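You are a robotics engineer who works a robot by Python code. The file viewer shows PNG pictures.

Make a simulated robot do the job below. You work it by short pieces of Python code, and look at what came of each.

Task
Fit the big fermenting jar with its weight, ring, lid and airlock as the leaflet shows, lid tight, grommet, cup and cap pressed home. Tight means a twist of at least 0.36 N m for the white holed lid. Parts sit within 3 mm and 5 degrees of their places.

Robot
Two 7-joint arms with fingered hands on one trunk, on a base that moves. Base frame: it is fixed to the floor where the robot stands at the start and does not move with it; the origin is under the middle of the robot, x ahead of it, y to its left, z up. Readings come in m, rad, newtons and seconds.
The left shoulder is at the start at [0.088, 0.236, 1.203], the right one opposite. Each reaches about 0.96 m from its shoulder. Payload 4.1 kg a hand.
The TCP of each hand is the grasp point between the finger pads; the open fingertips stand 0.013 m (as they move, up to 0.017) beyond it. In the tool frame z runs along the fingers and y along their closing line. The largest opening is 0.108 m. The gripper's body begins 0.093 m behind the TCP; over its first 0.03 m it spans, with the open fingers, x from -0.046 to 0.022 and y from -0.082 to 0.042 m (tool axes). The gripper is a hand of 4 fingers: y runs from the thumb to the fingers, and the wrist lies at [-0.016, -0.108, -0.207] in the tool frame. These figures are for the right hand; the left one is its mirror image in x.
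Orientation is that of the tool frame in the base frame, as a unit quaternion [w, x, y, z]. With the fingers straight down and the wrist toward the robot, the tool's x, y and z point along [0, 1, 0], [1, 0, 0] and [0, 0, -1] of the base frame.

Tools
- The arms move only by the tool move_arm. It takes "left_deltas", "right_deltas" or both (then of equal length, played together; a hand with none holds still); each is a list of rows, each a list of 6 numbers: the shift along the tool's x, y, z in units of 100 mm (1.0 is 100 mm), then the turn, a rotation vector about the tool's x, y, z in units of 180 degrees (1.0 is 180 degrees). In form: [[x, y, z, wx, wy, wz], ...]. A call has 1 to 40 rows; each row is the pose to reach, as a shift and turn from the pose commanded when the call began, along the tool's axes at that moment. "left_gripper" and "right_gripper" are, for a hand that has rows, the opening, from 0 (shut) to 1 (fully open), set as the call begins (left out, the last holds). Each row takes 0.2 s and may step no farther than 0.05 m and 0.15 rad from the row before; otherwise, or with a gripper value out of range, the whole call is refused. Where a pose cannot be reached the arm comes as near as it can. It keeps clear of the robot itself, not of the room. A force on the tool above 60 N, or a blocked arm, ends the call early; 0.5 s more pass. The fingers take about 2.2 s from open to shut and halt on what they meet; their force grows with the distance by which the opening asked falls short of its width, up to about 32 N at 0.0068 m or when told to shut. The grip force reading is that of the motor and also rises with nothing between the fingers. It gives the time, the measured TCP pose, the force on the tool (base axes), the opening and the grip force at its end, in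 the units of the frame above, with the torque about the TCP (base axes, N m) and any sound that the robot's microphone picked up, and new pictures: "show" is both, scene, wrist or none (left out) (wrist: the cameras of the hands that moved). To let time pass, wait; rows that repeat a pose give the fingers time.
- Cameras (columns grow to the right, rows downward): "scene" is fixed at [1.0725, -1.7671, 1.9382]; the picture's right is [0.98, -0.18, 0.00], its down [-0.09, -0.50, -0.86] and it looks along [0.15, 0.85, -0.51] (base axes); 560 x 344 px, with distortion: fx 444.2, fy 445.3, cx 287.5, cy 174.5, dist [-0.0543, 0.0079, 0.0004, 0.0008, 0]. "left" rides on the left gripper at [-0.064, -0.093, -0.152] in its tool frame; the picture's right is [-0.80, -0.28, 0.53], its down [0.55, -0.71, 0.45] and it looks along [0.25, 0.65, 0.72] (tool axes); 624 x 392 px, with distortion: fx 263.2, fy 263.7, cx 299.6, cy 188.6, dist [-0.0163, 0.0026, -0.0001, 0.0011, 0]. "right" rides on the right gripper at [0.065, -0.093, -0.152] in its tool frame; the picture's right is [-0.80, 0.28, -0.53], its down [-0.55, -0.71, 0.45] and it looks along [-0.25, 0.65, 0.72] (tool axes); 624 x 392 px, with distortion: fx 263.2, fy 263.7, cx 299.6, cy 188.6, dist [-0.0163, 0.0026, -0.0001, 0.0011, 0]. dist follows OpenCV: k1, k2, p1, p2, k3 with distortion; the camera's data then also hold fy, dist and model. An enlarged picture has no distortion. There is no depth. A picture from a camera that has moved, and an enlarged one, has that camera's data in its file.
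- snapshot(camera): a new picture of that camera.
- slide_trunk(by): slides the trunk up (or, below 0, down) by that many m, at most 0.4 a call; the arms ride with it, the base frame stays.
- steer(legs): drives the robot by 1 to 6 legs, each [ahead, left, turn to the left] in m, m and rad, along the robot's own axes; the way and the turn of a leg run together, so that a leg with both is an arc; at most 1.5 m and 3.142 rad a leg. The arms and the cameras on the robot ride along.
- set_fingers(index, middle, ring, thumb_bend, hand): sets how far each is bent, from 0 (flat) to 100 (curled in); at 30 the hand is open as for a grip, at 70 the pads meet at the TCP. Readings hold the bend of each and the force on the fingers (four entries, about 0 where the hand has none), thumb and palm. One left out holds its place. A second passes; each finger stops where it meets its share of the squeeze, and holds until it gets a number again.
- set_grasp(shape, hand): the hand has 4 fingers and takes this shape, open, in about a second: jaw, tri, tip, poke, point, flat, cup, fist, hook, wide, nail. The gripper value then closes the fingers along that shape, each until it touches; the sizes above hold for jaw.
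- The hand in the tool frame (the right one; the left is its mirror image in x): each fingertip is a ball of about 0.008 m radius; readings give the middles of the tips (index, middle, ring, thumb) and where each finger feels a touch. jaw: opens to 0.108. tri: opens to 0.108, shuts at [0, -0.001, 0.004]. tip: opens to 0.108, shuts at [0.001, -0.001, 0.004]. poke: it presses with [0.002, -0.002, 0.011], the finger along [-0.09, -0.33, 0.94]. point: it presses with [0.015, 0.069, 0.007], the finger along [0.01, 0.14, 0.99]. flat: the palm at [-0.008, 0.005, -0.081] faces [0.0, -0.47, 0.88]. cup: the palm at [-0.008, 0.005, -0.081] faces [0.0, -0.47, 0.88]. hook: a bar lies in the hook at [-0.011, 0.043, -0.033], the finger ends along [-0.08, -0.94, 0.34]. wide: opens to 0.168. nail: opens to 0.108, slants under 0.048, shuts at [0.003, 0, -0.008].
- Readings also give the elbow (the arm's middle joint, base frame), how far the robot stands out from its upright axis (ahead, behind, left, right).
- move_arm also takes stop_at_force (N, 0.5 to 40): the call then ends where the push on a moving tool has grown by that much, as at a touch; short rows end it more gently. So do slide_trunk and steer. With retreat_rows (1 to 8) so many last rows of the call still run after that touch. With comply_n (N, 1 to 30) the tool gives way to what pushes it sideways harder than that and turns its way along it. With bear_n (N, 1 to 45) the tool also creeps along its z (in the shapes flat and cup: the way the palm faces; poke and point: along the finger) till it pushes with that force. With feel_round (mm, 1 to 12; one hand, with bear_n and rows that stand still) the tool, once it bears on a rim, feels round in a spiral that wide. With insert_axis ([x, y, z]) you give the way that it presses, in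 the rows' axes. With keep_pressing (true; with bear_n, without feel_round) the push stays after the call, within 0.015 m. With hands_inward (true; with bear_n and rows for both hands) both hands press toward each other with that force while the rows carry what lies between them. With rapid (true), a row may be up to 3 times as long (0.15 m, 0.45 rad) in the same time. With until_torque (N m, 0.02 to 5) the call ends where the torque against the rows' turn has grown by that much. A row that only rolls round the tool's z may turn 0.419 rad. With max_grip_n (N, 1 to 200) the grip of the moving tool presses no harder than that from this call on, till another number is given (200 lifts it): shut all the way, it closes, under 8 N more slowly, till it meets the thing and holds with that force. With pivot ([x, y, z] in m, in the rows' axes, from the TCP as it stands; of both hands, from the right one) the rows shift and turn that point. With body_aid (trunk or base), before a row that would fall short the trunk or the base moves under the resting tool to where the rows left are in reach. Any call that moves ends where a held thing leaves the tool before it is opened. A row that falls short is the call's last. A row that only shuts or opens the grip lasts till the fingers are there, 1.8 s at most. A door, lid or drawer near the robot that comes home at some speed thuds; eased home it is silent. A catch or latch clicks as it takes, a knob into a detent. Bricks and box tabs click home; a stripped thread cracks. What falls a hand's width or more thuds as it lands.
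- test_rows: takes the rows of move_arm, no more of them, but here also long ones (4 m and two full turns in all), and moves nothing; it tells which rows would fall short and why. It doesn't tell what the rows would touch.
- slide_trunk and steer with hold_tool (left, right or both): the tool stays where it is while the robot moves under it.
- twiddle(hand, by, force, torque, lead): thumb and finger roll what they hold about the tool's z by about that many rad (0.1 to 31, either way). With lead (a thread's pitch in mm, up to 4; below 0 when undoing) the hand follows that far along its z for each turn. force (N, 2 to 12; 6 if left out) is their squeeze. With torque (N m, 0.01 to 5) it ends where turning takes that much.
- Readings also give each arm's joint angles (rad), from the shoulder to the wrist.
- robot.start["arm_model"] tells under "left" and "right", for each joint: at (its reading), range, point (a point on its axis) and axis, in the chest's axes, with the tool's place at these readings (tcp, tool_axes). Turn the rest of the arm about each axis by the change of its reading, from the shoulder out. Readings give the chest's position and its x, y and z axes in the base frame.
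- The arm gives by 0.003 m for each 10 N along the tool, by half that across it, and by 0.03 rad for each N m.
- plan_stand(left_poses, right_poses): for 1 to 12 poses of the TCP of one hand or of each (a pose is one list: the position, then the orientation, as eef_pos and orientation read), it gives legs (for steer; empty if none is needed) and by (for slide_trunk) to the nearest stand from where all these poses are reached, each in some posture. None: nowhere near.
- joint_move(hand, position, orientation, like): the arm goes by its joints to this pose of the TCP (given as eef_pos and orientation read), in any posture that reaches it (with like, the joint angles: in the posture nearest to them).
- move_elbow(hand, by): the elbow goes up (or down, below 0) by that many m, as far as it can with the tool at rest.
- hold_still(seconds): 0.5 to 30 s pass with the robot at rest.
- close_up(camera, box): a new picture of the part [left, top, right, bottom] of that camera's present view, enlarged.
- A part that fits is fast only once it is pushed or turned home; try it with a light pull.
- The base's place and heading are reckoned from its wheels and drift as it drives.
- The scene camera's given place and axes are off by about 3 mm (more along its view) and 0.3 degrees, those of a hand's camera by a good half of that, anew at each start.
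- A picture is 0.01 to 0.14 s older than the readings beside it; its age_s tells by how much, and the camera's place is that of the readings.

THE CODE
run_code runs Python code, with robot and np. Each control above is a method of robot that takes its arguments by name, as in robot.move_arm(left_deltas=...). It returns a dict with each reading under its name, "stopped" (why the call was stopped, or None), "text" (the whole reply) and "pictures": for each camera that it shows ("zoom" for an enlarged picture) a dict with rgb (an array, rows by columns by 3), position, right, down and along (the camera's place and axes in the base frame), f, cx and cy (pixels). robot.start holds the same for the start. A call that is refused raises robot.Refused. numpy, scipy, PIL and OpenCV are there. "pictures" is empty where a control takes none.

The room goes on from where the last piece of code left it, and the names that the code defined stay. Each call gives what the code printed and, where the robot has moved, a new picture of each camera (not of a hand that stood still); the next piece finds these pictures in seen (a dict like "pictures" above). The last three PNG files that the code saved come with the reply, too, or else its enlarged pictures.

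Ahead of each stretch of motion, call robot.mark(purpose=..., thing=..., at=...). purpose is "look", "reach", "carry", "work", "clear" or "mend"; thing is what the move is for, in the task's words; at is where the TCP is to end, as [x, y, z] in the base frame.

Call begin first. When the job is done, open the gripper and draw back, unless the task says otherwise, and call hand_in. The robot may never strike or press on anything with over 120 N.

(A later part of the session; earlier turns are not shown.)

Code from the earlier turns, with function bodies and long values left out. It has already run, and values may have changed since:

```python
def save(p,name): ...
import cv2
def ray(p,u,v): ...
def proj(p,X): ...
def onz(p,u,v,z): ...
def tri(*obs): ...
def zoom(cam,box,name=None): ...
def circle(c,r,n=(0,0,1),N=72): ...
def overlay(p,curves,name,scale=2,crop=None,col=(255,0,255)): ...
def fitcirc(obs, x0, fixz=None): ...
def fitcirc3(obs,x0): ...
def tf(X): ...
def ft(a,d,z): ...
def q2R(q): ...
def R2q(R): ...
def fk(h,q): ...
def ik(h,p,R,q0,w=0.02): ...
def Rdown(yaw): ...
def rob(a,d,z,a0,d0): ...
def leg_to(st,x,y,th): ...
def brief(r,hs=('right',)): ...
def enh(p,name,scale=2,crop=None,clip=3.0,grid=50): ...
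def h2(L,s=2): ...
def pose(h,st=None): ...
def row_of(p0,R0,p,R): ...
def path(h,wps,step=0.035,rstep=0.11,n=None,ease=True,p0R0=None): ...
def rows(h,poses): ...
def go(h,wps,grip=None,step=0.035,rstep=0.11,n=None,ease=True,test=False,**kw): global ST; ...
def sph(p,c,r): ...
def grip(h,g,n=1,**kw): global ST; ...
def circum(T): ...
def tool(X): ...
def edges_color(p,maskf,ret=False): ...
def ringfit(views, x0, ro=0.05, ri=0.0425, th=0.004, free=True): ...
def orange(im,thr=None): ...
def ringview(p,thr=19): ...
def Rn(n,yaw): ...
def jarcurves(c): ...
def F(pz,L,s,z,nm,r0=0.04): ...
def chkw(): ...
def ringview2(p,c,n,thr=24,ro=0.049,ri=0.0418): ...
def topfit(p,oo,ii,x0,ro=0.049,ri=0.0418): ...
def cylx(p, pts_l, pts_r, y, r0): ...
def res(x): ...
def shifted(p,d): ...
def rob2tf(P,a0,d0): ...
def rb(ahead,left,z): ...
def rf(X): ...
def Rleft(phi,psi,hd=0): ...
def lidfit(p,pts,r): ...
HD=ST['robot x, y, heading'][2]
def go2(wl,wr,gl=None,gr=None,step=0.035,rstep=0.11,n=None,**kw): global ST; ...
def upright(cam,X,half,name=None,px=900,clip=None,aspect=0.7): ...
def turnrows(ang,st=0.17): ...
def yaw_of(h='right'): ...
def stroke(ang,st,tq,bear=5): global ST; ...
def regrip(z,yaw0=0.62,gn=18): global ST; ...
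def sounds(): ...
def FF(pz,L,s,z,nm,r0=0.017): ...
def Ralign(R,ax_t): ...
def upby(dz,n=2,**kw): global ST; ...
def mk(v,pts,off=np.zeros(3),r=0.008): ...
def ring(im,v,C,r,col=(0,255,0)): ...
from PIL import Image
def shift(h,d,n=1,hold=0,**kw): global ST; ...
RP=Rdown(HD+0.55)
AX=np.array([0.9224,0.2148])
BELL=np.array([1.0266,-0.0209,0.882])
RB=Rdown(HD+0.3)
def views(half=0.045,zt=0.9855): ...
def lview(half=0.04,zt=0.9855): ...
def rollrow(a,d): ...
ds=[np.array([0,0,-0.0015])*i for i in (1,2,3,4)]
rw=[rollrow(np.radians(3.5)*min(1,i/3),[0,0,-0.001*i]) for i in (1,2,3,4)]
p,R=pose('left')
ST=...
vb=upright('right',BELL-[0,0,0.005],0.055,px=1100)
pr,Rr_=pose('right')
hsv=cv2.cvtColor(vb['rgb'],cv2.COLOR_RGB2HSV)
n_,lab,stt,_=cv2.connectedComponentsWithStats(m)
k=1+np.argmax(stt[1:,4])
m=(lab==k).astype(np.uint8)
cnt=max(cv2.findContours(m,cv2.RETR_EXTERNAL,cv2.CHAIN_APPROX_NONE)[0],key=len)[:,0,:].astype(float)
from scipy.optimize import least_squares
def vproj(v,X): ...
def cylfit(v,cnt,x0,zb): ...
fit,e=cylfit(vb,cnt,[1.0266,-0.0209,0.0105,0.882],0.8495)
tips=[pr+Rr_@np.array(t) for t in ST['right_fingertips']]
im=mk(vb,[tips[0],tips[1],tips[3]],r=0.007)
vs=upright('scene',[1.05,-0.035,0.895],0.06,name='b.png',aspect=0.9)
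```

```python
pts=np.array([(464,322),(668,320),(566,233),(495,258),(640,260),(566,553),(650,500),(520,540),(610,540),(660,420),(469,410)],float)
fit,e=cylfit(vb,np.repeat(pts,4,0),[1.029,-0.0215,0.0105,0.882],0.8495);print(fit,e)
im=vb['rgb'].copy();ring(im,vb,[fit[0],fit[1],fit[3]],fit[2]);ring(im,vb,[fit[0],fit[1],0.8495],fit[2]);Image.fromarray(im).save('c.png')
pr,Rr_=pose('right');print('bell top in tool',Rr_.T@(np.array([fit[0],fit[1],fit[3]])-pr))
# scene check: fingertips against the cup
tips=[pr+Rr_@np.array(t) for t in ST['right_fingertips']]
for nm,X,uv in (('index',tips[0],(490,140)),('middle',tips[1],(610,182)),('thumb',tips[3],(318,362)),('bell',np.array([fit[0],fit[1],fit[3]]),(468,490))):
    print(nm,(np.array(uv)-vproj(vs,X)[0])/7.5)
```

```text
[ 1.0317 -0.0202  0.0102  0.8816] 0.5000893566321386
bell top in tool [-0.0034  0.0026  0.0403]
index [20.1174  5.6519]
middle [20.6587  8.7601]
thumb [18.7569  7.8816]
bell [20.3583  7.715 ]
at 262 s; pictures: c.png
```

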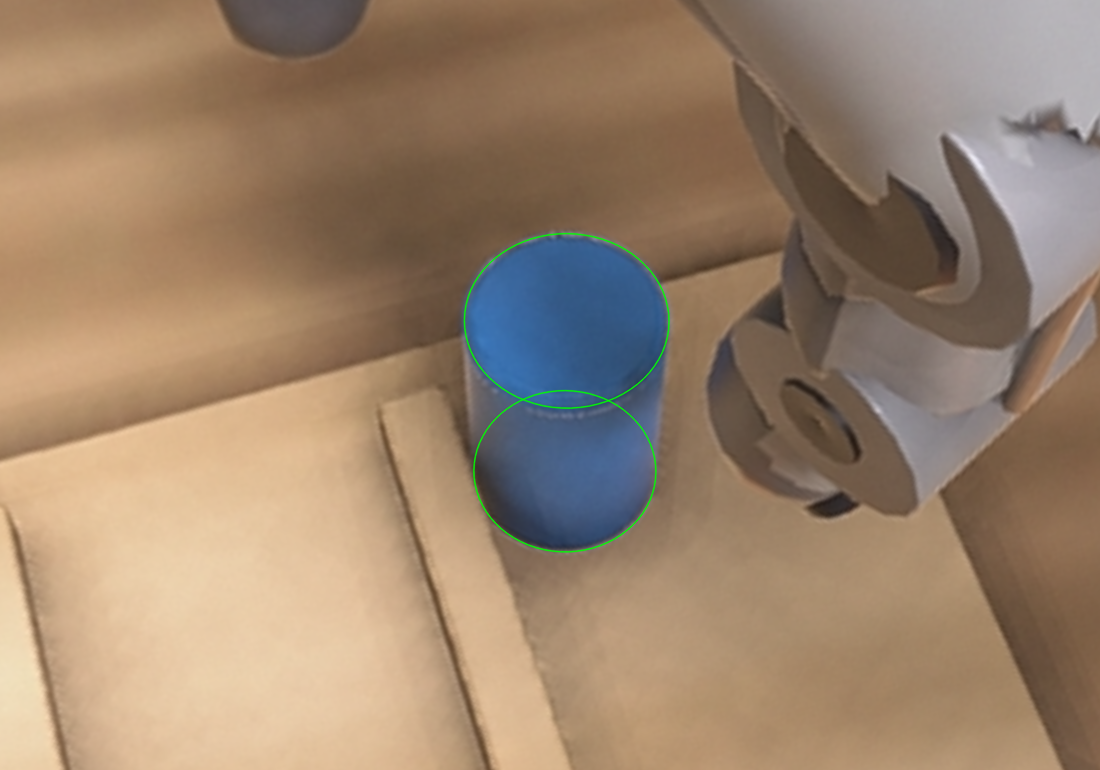

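```python
BELL=np.array([fit[0],fit[1],fit[3]])
pr,Rr_=pose('right');pB=np.array([BELL[0],BELL[1],0.8808])-RB@np.array([-0.0005,0.0013,0])
robot.mark(purpose='reach',thing='blue cup',at=[float(v) for v in pB])
pl,Rl=pose('left')
Rr=rows('right',path('right',[(pB+[0,0,0.015],RB),(pB,RB)],n=4))
L=[[*(Rl.T@np.array([0,0,-0.0004*i])*10),0,0,0] for i in (1,2,3,4)]
ST=robot.move_arm(left_deltas=L,right_deltas=Rr,right_gripper=0.33);brief(ST,('left','right'));sounds()
if ST['stopped'] is None:
    grip('right',0.0,max_grip_n=10);sounds();print(ST.get('right_touch'),ST['left_contact_force'])
upright('right',BELL-[0,0,0.008],0.04,name='c.png')
upright('scene',[1.052,-0.035,0.875],0.045,name='b.png',aspect=0.9)
```

```text
t 263.8 stopped: stopped in row 4 (left hand): the held thing left the tool; the commanded pose is now the measured one
left pos [0.9166, 0.2159, 0.983] q [0.503, 0.196, 0.811, -0.223] F [0.9, 0.8, 1.6] T [0.01, -0.05, -0.04] w 0.0199 gf 6.6 ff [6.3, 0.1, 0.0, 0.0, 6.2, 0.0] joints [0.442, 0.274, -0.461, 2.107, 0.389, -1.154, 1.627]
right pos [1.0313, -0.0215, 0.8849] q [-0.001, 0.263, 0.965, 0.003] F [0.6, 0.3, 0.0] T [0.03, 0.0, 0.05] w 0.0355 gf 0.0 ff [0.0, 0.0, 0.0, 0.1, 0.0, 0.0] joints [1.414, 1.346, -1.667, 2.009, -2.157, 0.686, -2.136]
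at 264 s; pictures: scene, right, c.png, b.png
```

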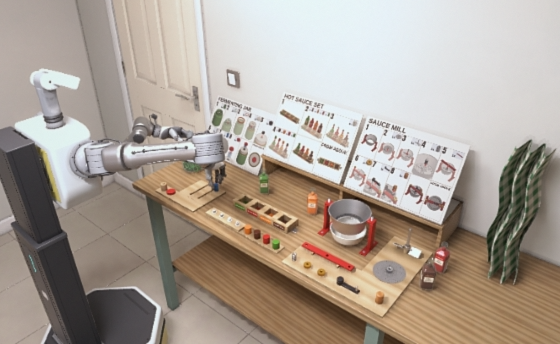

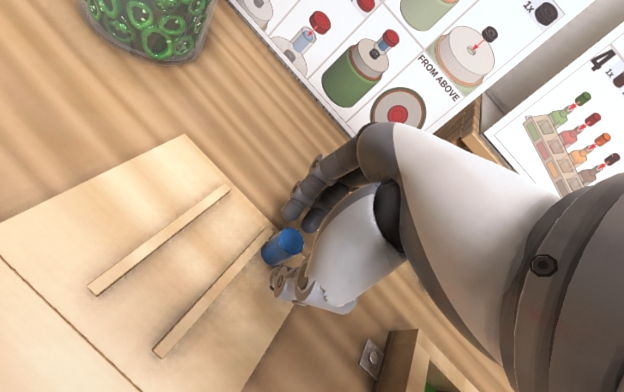

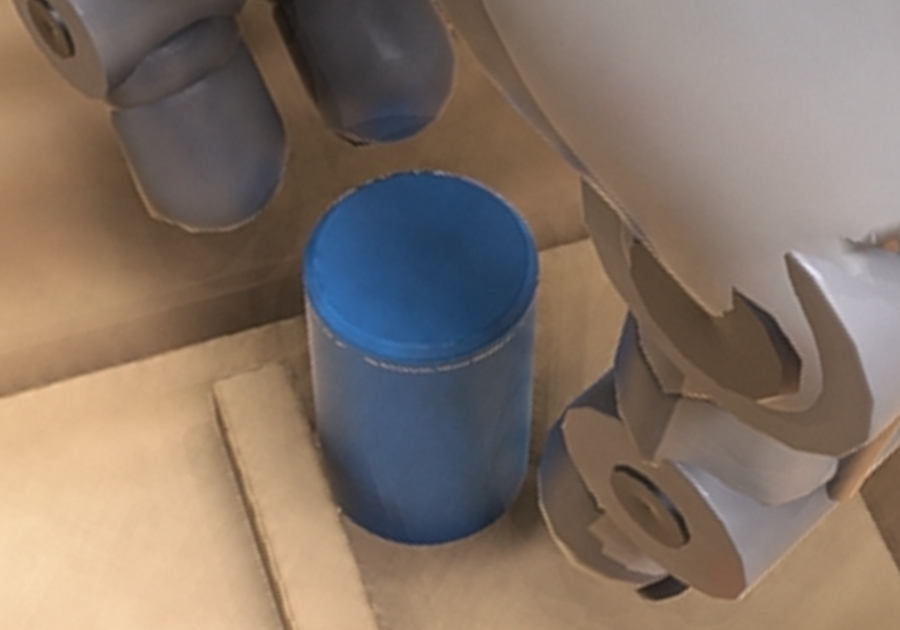

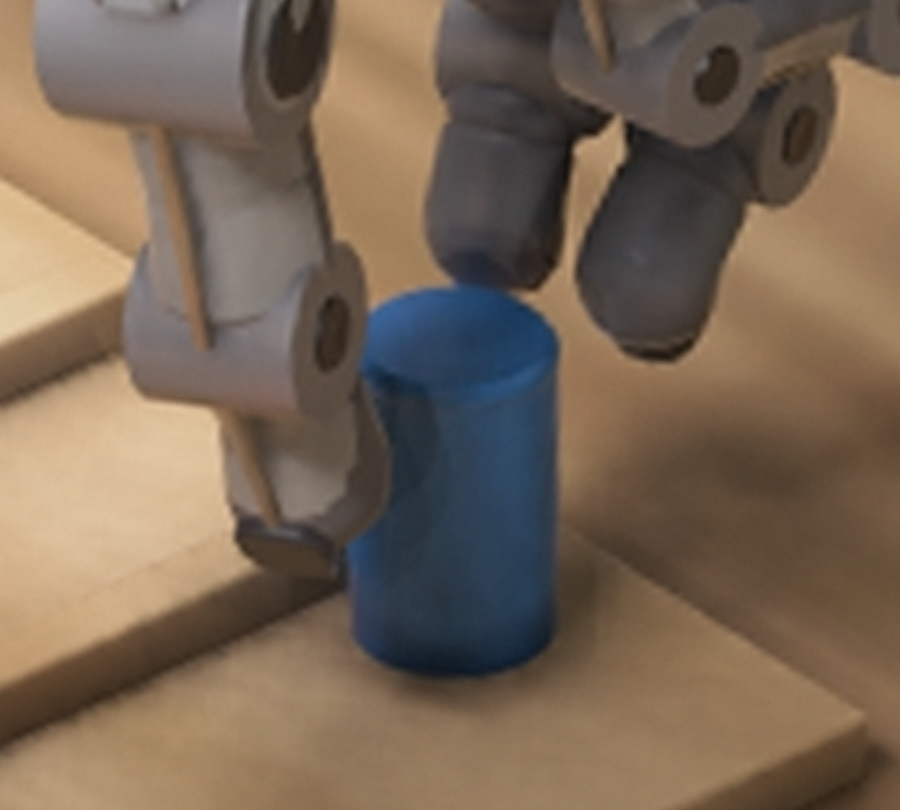

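```python
pr,Rr_=pose('right')
ST=robot.move_arm(right_deltas=[[0.007,0.006,0.040,0,0,0]]);brief(ST);sounds()
grip('right',0.0,max_grip_n=9);sounds();print(ST.get('right_touch'),ST['left_contact_force'])
upright('right',BELL-[0,0,0.008],0.04,name='c.png')
upright('scene',[1.052,-0.035,0.875],0.045,name='b.png',aspect=0.9)
```

```text
t 264.4 stopped: None
right pos [1.0313, -0.0192, 0.8795] q [-0.001, 0.263, 0.965, 0.003] F [-0.8, -0.1, 0.6] T [-0.02, 0.0, -0.03] w 0.0355 gf 0.1 ff [0.0, 0.0, 0.0, 0.0, 0.1, 0.0] joints [1.407, 1.337, -1.665, 2.005, -2.171, 0.686, -2.128]
t 266.1 stopped: None
right pos [1.0315, -0.0195, 0.8797] q [-0.001, 0.263, 0.965, 0.003] F [0.4, -0.5, -0.4] T [0.0, -0.01, 0.01] w 0.0136 gf 8.9 ff [4.1, 3.3, 0.0, 0.0, 7.6, 0.1] joints [1.407, 1.337, -1.665, 2.005, -2.171, 0.686, -2.128]
[[0.0107, 0.0132, 0.0046], [-0.0106, 0.0135, 0.0046], [-0.0265, -0.0071, -0.0643], [0.0, -0.0155, 0.003]]
>> left_mean force: [1.85, 0.61, 2.69]
>> right_mean force: [-0.37, 0.05, 0.05]
[[0.0059, 0.0087, 0.0037], [-0.0066, 0.0091, 0.0041], None, [0.0011, -0.0106, 0.0032]] [1.0, 1.0, 2.6]
at 266 s; pictures: scene, right, c.png, b.png
```

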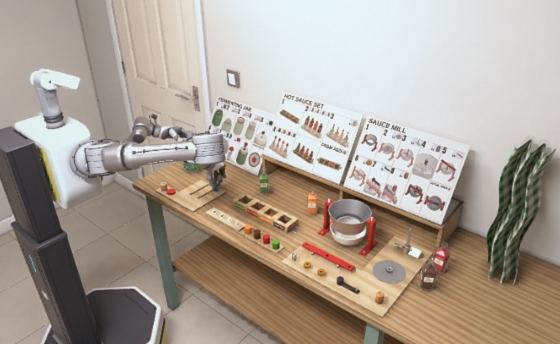

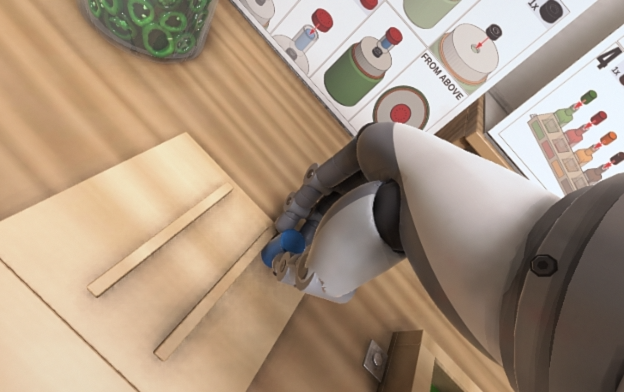

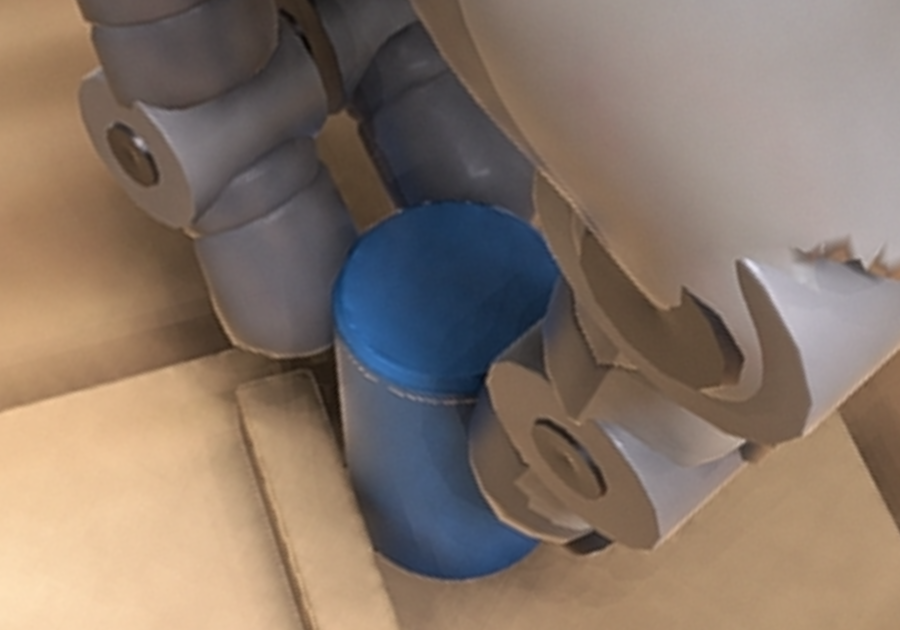

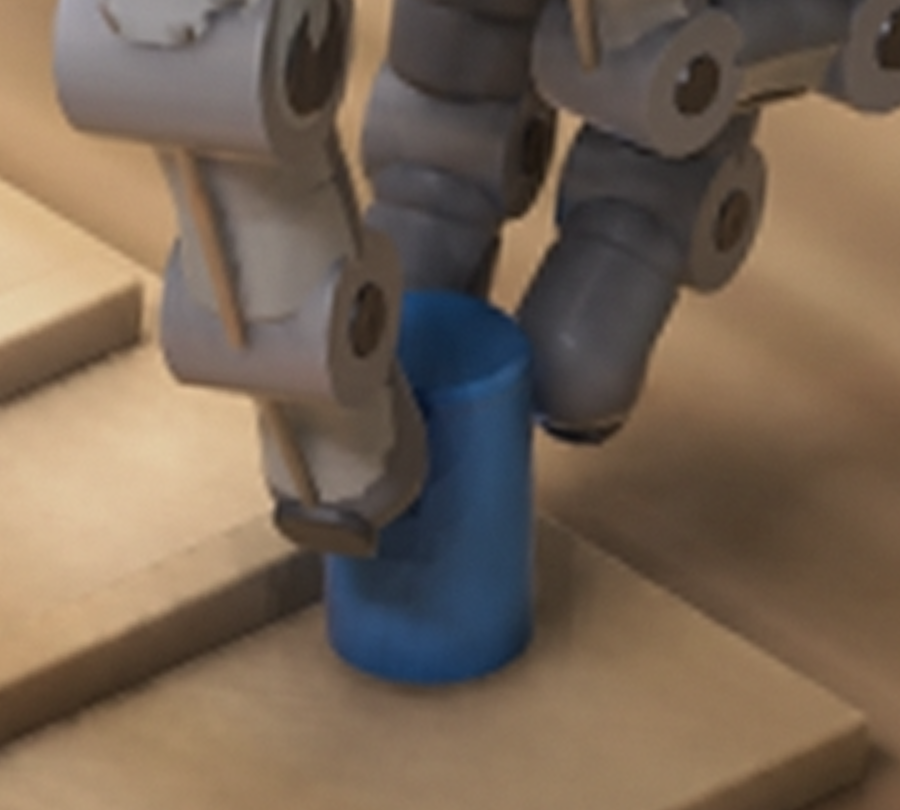

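```python
pr,Rr_=pose('right')
pH=np.array([AX[0],AX[1]+0.0003,1.076])
w=[(pr+[0,0,0.03],RB),(np.array([1.005,0.04,1.01]),Rdown(HD+0.38)),(np.array([0.950,0.160,1.083]),Rdown(HD+0.52)),(pH,RP)]
t=go('right',w,test=True)
if 'every row is in reach' in t['text']:
    robot.mark(purpose='carry',thing='blue cup',at=[float(pH[0]),float(pH[1]),1.053])
    go('right',w);sounds();print(ST['left_contact_force'],ST['left_finger forces'],ST['right_fingertips'])
    vl=upright('left',[*AX,1.04],0.045,aspect=1.0,name='a.png')
    vs=upright('scene',[0.9505,0.2,1.04],0.045,aspect=1.0,name='b.png')
    vr=upright('right',[*AX,1.045],0.04,aspect=0.9,name='c.png')
```

```text
13 every row is in reach
right fingertips at the last pose, as now bent (base frame): [[0.915, 0.229, 1.072], [0.934, 0.223, 1.072], [0.944, 0.199, 1.14], [0.916, 0.198, 1.073]]
t 270.0 stopped: None
right pos [0.9219, 0.2118, 1.0757] q [-0.002, 0.143, 0.99, 0.001] F [0.7, -0.2, -0.4] T [0.0, -0.01, -0.04] w 0.0128 gf 8.1 ff [4.9, 3.5, 0.0, 0.0, 7.7, 0.0] joints [1.785, 0.867, -1.52, 1.618, -1.628, 0.918, -2.463]
[2.4, -0.4, 3.4] [6.6, 0.0, 0.0, 0.0, 5.6, 0.0] [[0.0104, 0.012, 0.0039], [-0.0102, 0.0119, 0.0039], [-0.0286, -0.0045, -0.0714], [-0.0002, -0.0172, 0.0031]]
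at 270 s; pictures: scene, right, a.png, b.png, c.png
```

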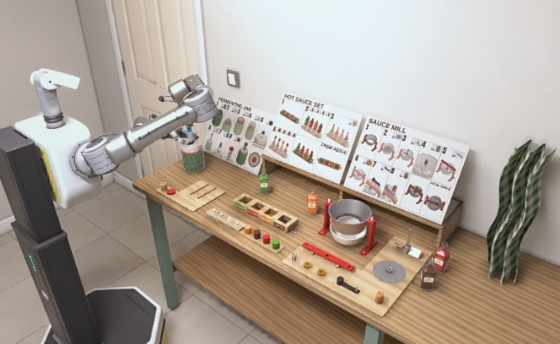

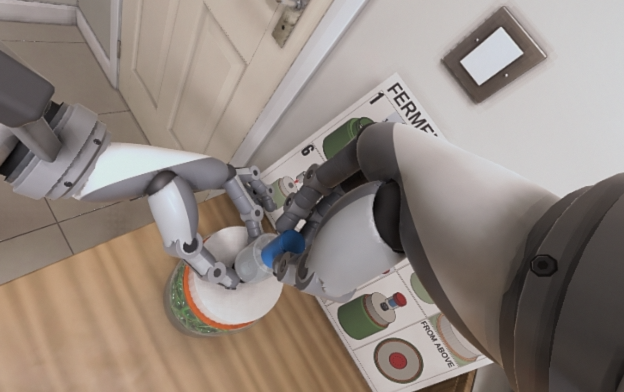

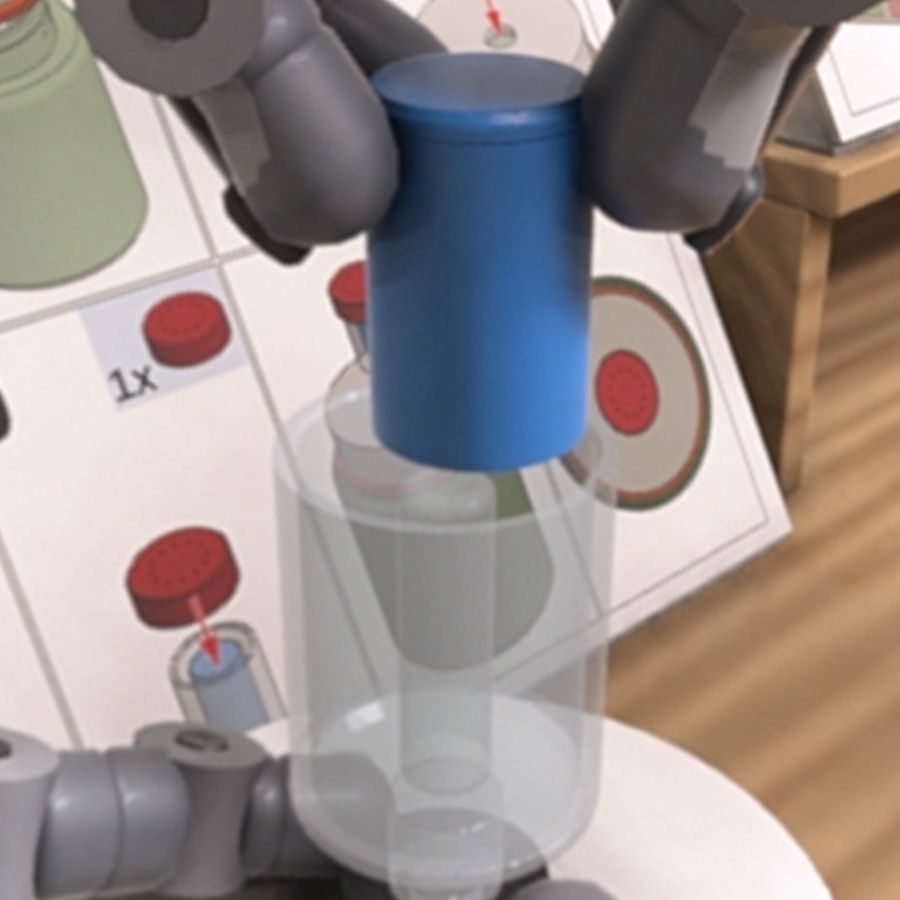

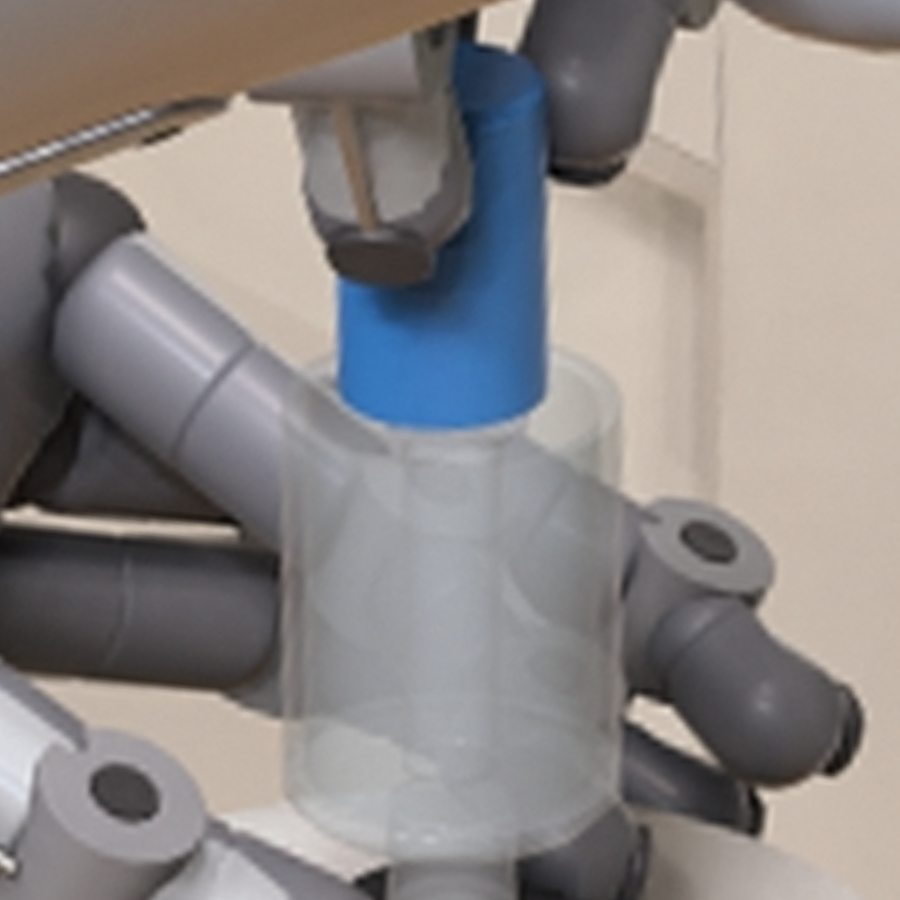

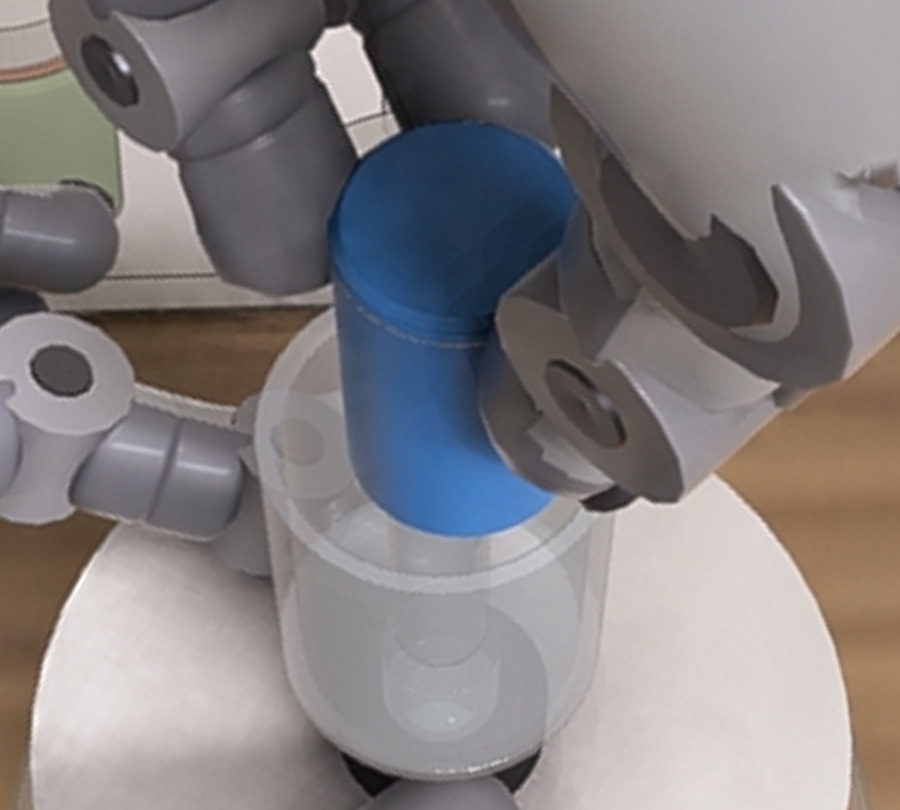

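```python
pr,Rr_=pose('right')
ds=[[0.0006,0.003,-0.002],[0.0007,0.0035,-0.006],[0.0007,0.0035,-0.011],[0.0007,0.0035,-0.0155],[0.0007,0.0035,-0.0195]]
ST=robot.move_arm(right_deltas=[[*(Rr_.T@np.array(d)*10),0,0,0] for d in ds],stop_at_force=3);brief(ST);sounds();print(ST['left_contact_force'],ST['left_finger forces'])
vl=upright('left',[*AX,1.03],0.045,aspect=1.0,name='a.png')
vs=upright('scene',[0.9505,0.2,1.035],0.045,aspect=1.0,name='b.png')
vr=upright('right',[*AX,1.035],0.04,aspect=0.9,name='c.png')
```

```text
t 271.5 stopped: None
right pos [0.9215, 0.2171, 1.0573] q [0.0, 0.14, 0.99, 0.0] F [0.6, -0.1, -0.6] T [0.01, 0.0, 0.04] w 0.012 gf 9.1 ff [5.3, 3.3, 0.0, 0.0, 7.7, 0.0] joints [1.763, 0.85, -1.531, 1.614, -1.66, 0.899, -2.45]
[2.4, 0.2, 2.6] [6.6, 0.1, 0.0, 0.1, 5.7, 0.0]
at 272 s; pictures: scene, right, a.png, b.png, c.png
```

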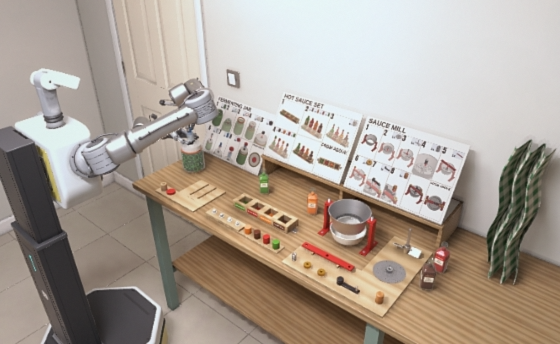

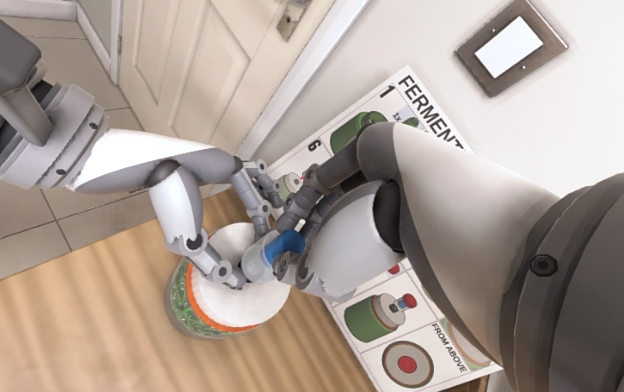

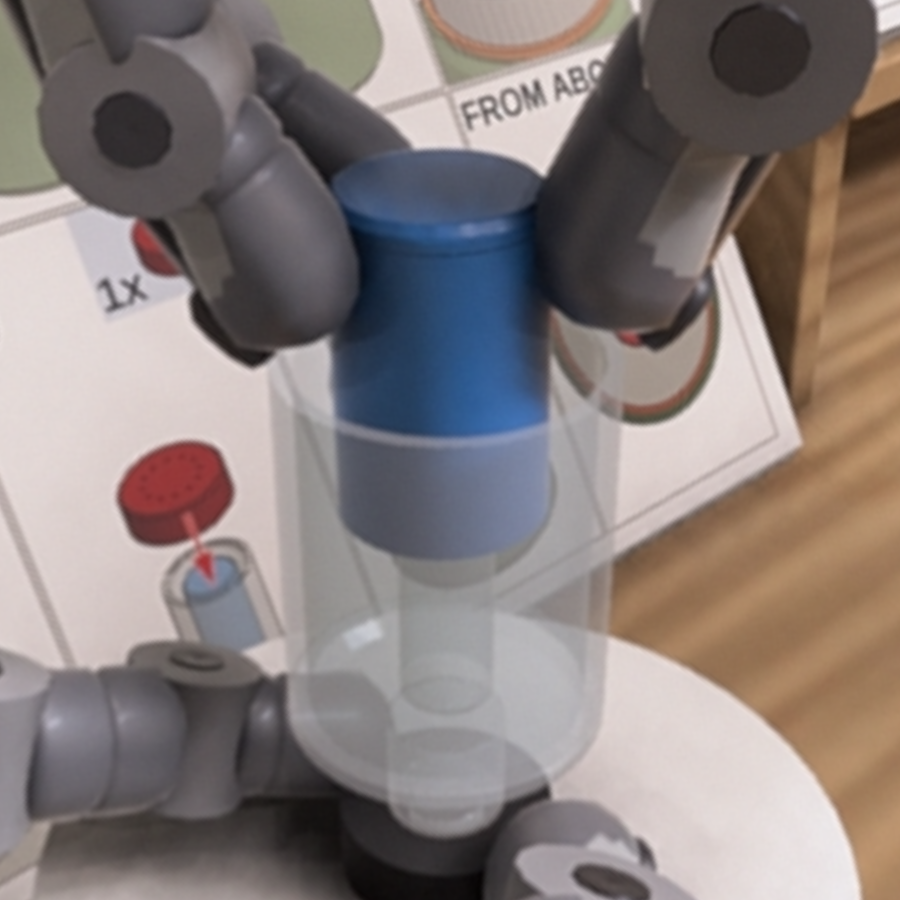

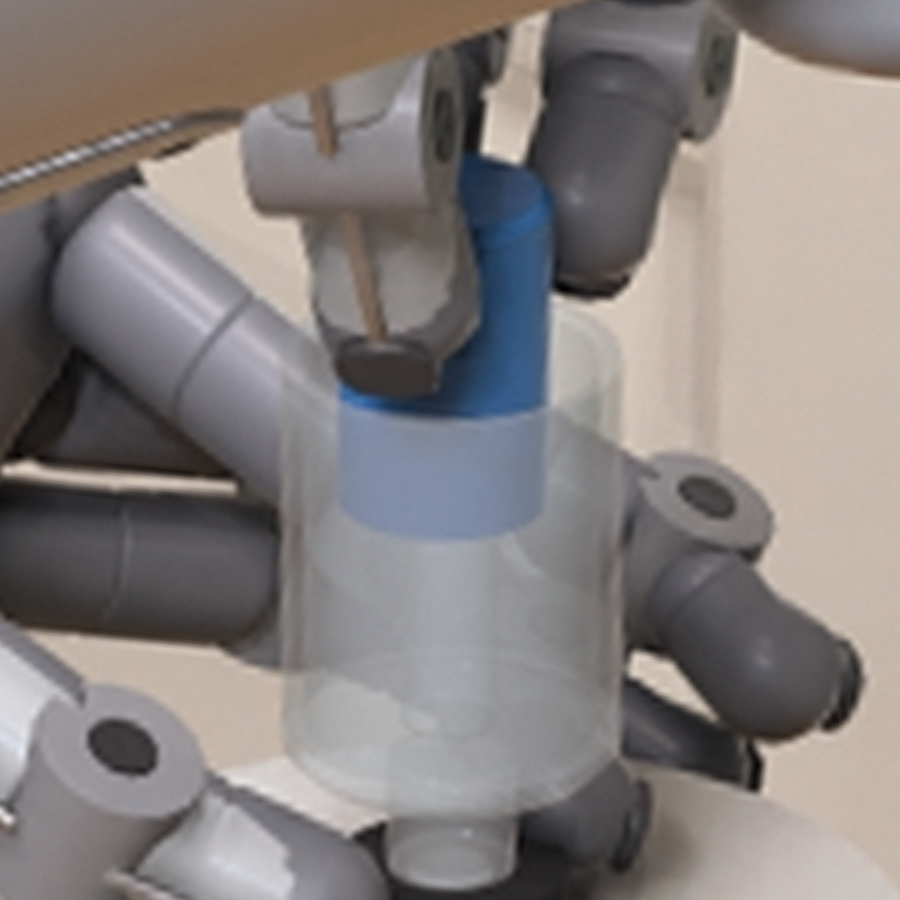

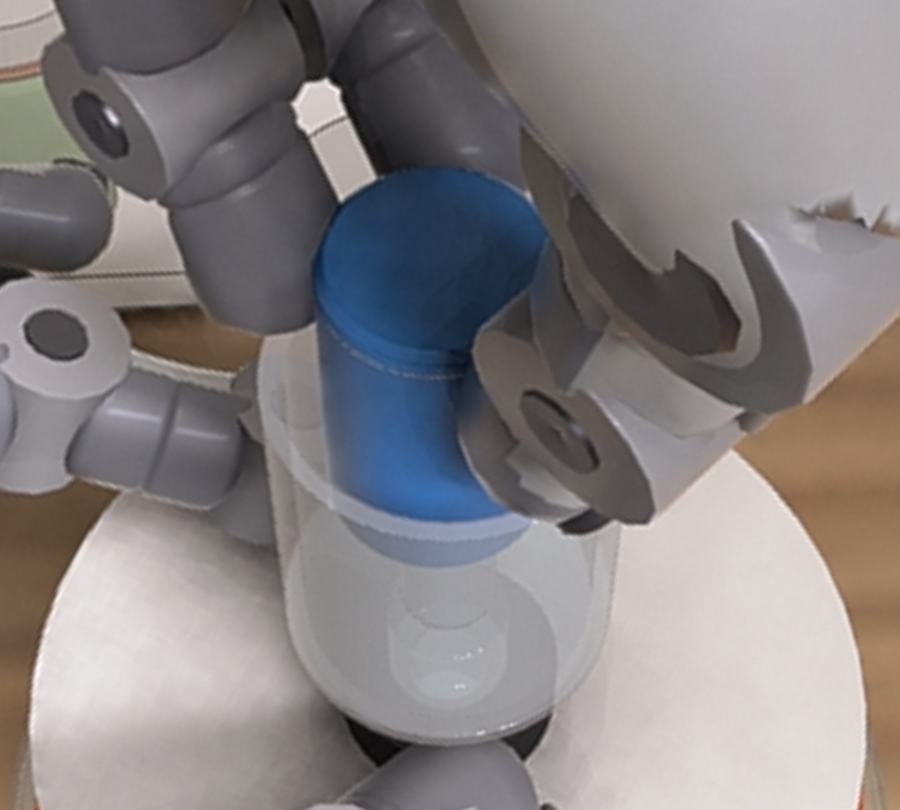

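```python
pr,Rr_=pose('right')
ST=robot.move_arm(right_deltas=[[*(Rr_.T@np.array([0.0011,0,-0.0008])*10),0,0,0]]);brief(ST)
robot.mark(purpose='clear',thing='blue cup',at=[0.9226,0.217,1.0565])
grip('right',0.36);sounds();print(ST['left_contact_force'],ST['left_finger forces'])
vl=upright('left',[*AX,1.025],0.04,aspect=1.0,name='a.png')
vs=upright('scene',[0.9505,0.2,1.025],0.04,aspect=1.0,name='b.png')
vr=upright('right',[*AX,1.025],0.035,aspect=0.9,name='c.png')
```

```text
t 272.2 stopped: None
right pos [0.9234, 0.2171, 1.0564] q [0.0, 0.14, 0.99, 0.0] F [-0.4, -0.7, 0.5] T [-0.03, 0.02, 0.0] w 0.0119 gf 9.1 ff [5.3, 3.3, 0.0, 0.0, 7.7, 0.0] joints [1.761, 0.85, -1.531, 1.611, -1.66, 0.897, -2.454]
t 273.8 stopped: None
right pos [0.9234, 0.2171, 1.0564] q [0.0, 0.14, 0.99, 0.0] F [0.6, -0.2, -0.5] T [-0.03, 0.01, -0.02] w 0.0383 gf 0.0 ff [0.1, 0.0, 0.1, 0.0, 0.1, 0.0] joints [1.761, 0.85, -1.532, 1.611, -1.66, 0.897, -2.454]
[[0.0096, 0.0272, 0.0041], [-0.0092, 0.0272, 0.0038], [-0.0271, -0.0072, -0.061], [-0.0018, -0.0277, 0.0031]]
>> left_mean force: [2.46, -0.36, 3.2]
>> right_mean force: [0.23, -0.02, -0.19]
[2.3, 0.1, 3.5] [6.7, 0.1, 0.1, 0.0, 5.8, 0.1]
at 274 s; pictures: scene, right, a.png, b.png, c.png
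```

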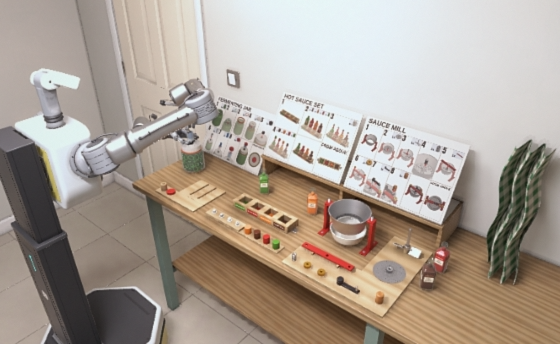

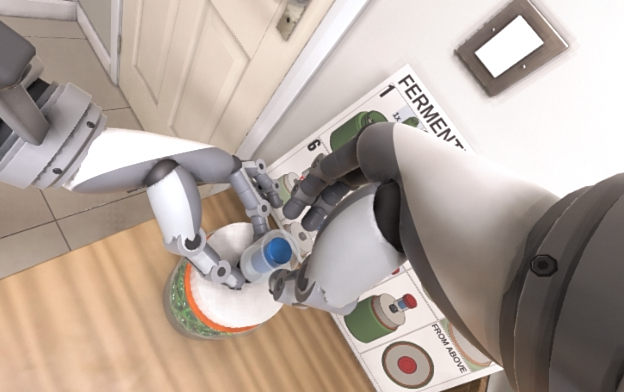

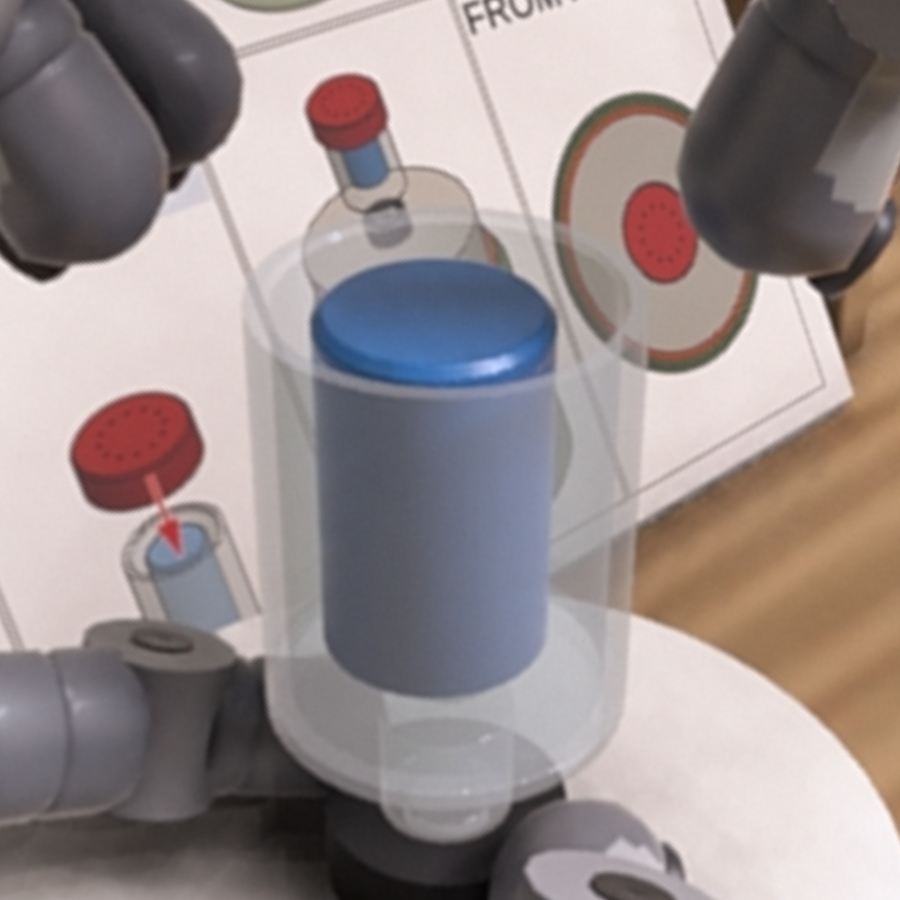

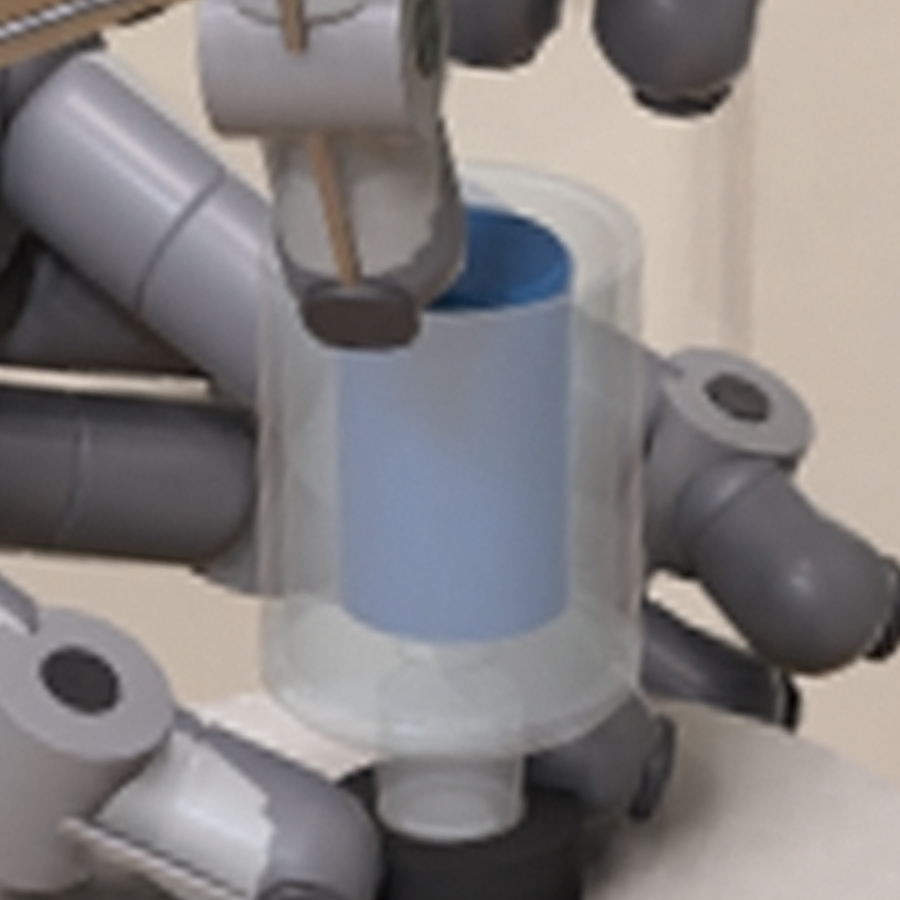

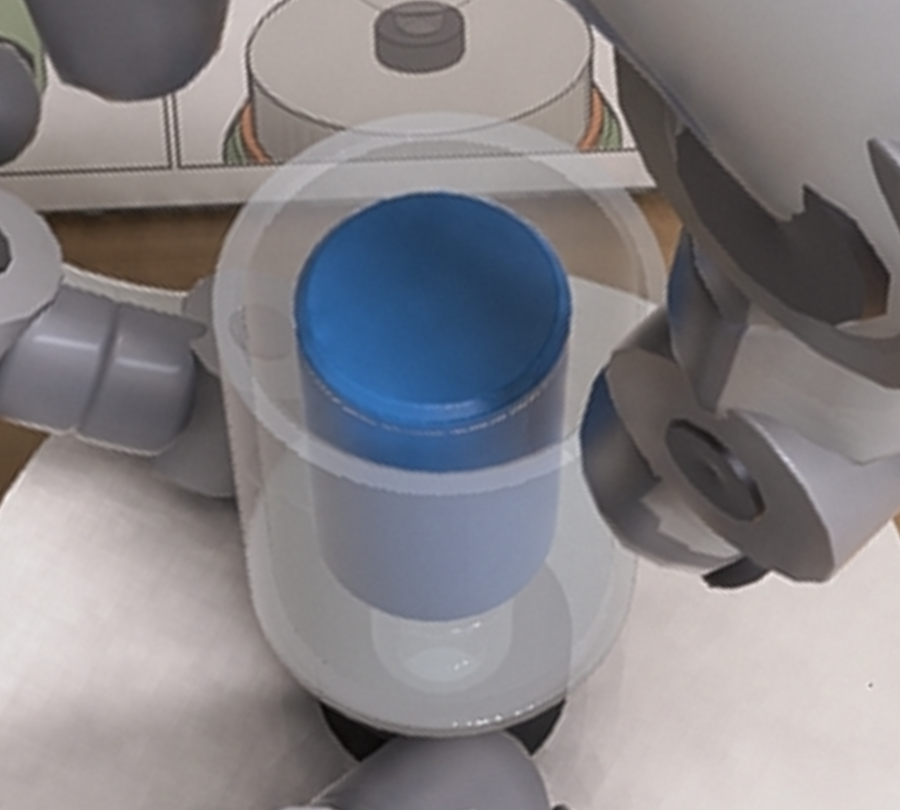

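```python
s=robot.snapshot(camera='left')['pictures']['left'];Image.fromarray(cv2.resize(np.asarray(s['rgb']),None,fx=2,fy=2,interpolation=cv2.INTER_CUBIC)).save('b.png')
X=vl['position']+ (vl['along']+((175-vl['cx'])*vl['right']+(560-vl['cy'])*vl['down'])/vl['f'])*0.30
v8=upright('left',X,0.028,aspect=1.1,name='a.png')
upright('scene',[0.84,-0.015,0.86],0.06,name='c.png')
```

```text
at 274 s; pictures: b.png, a.png, c.png
```

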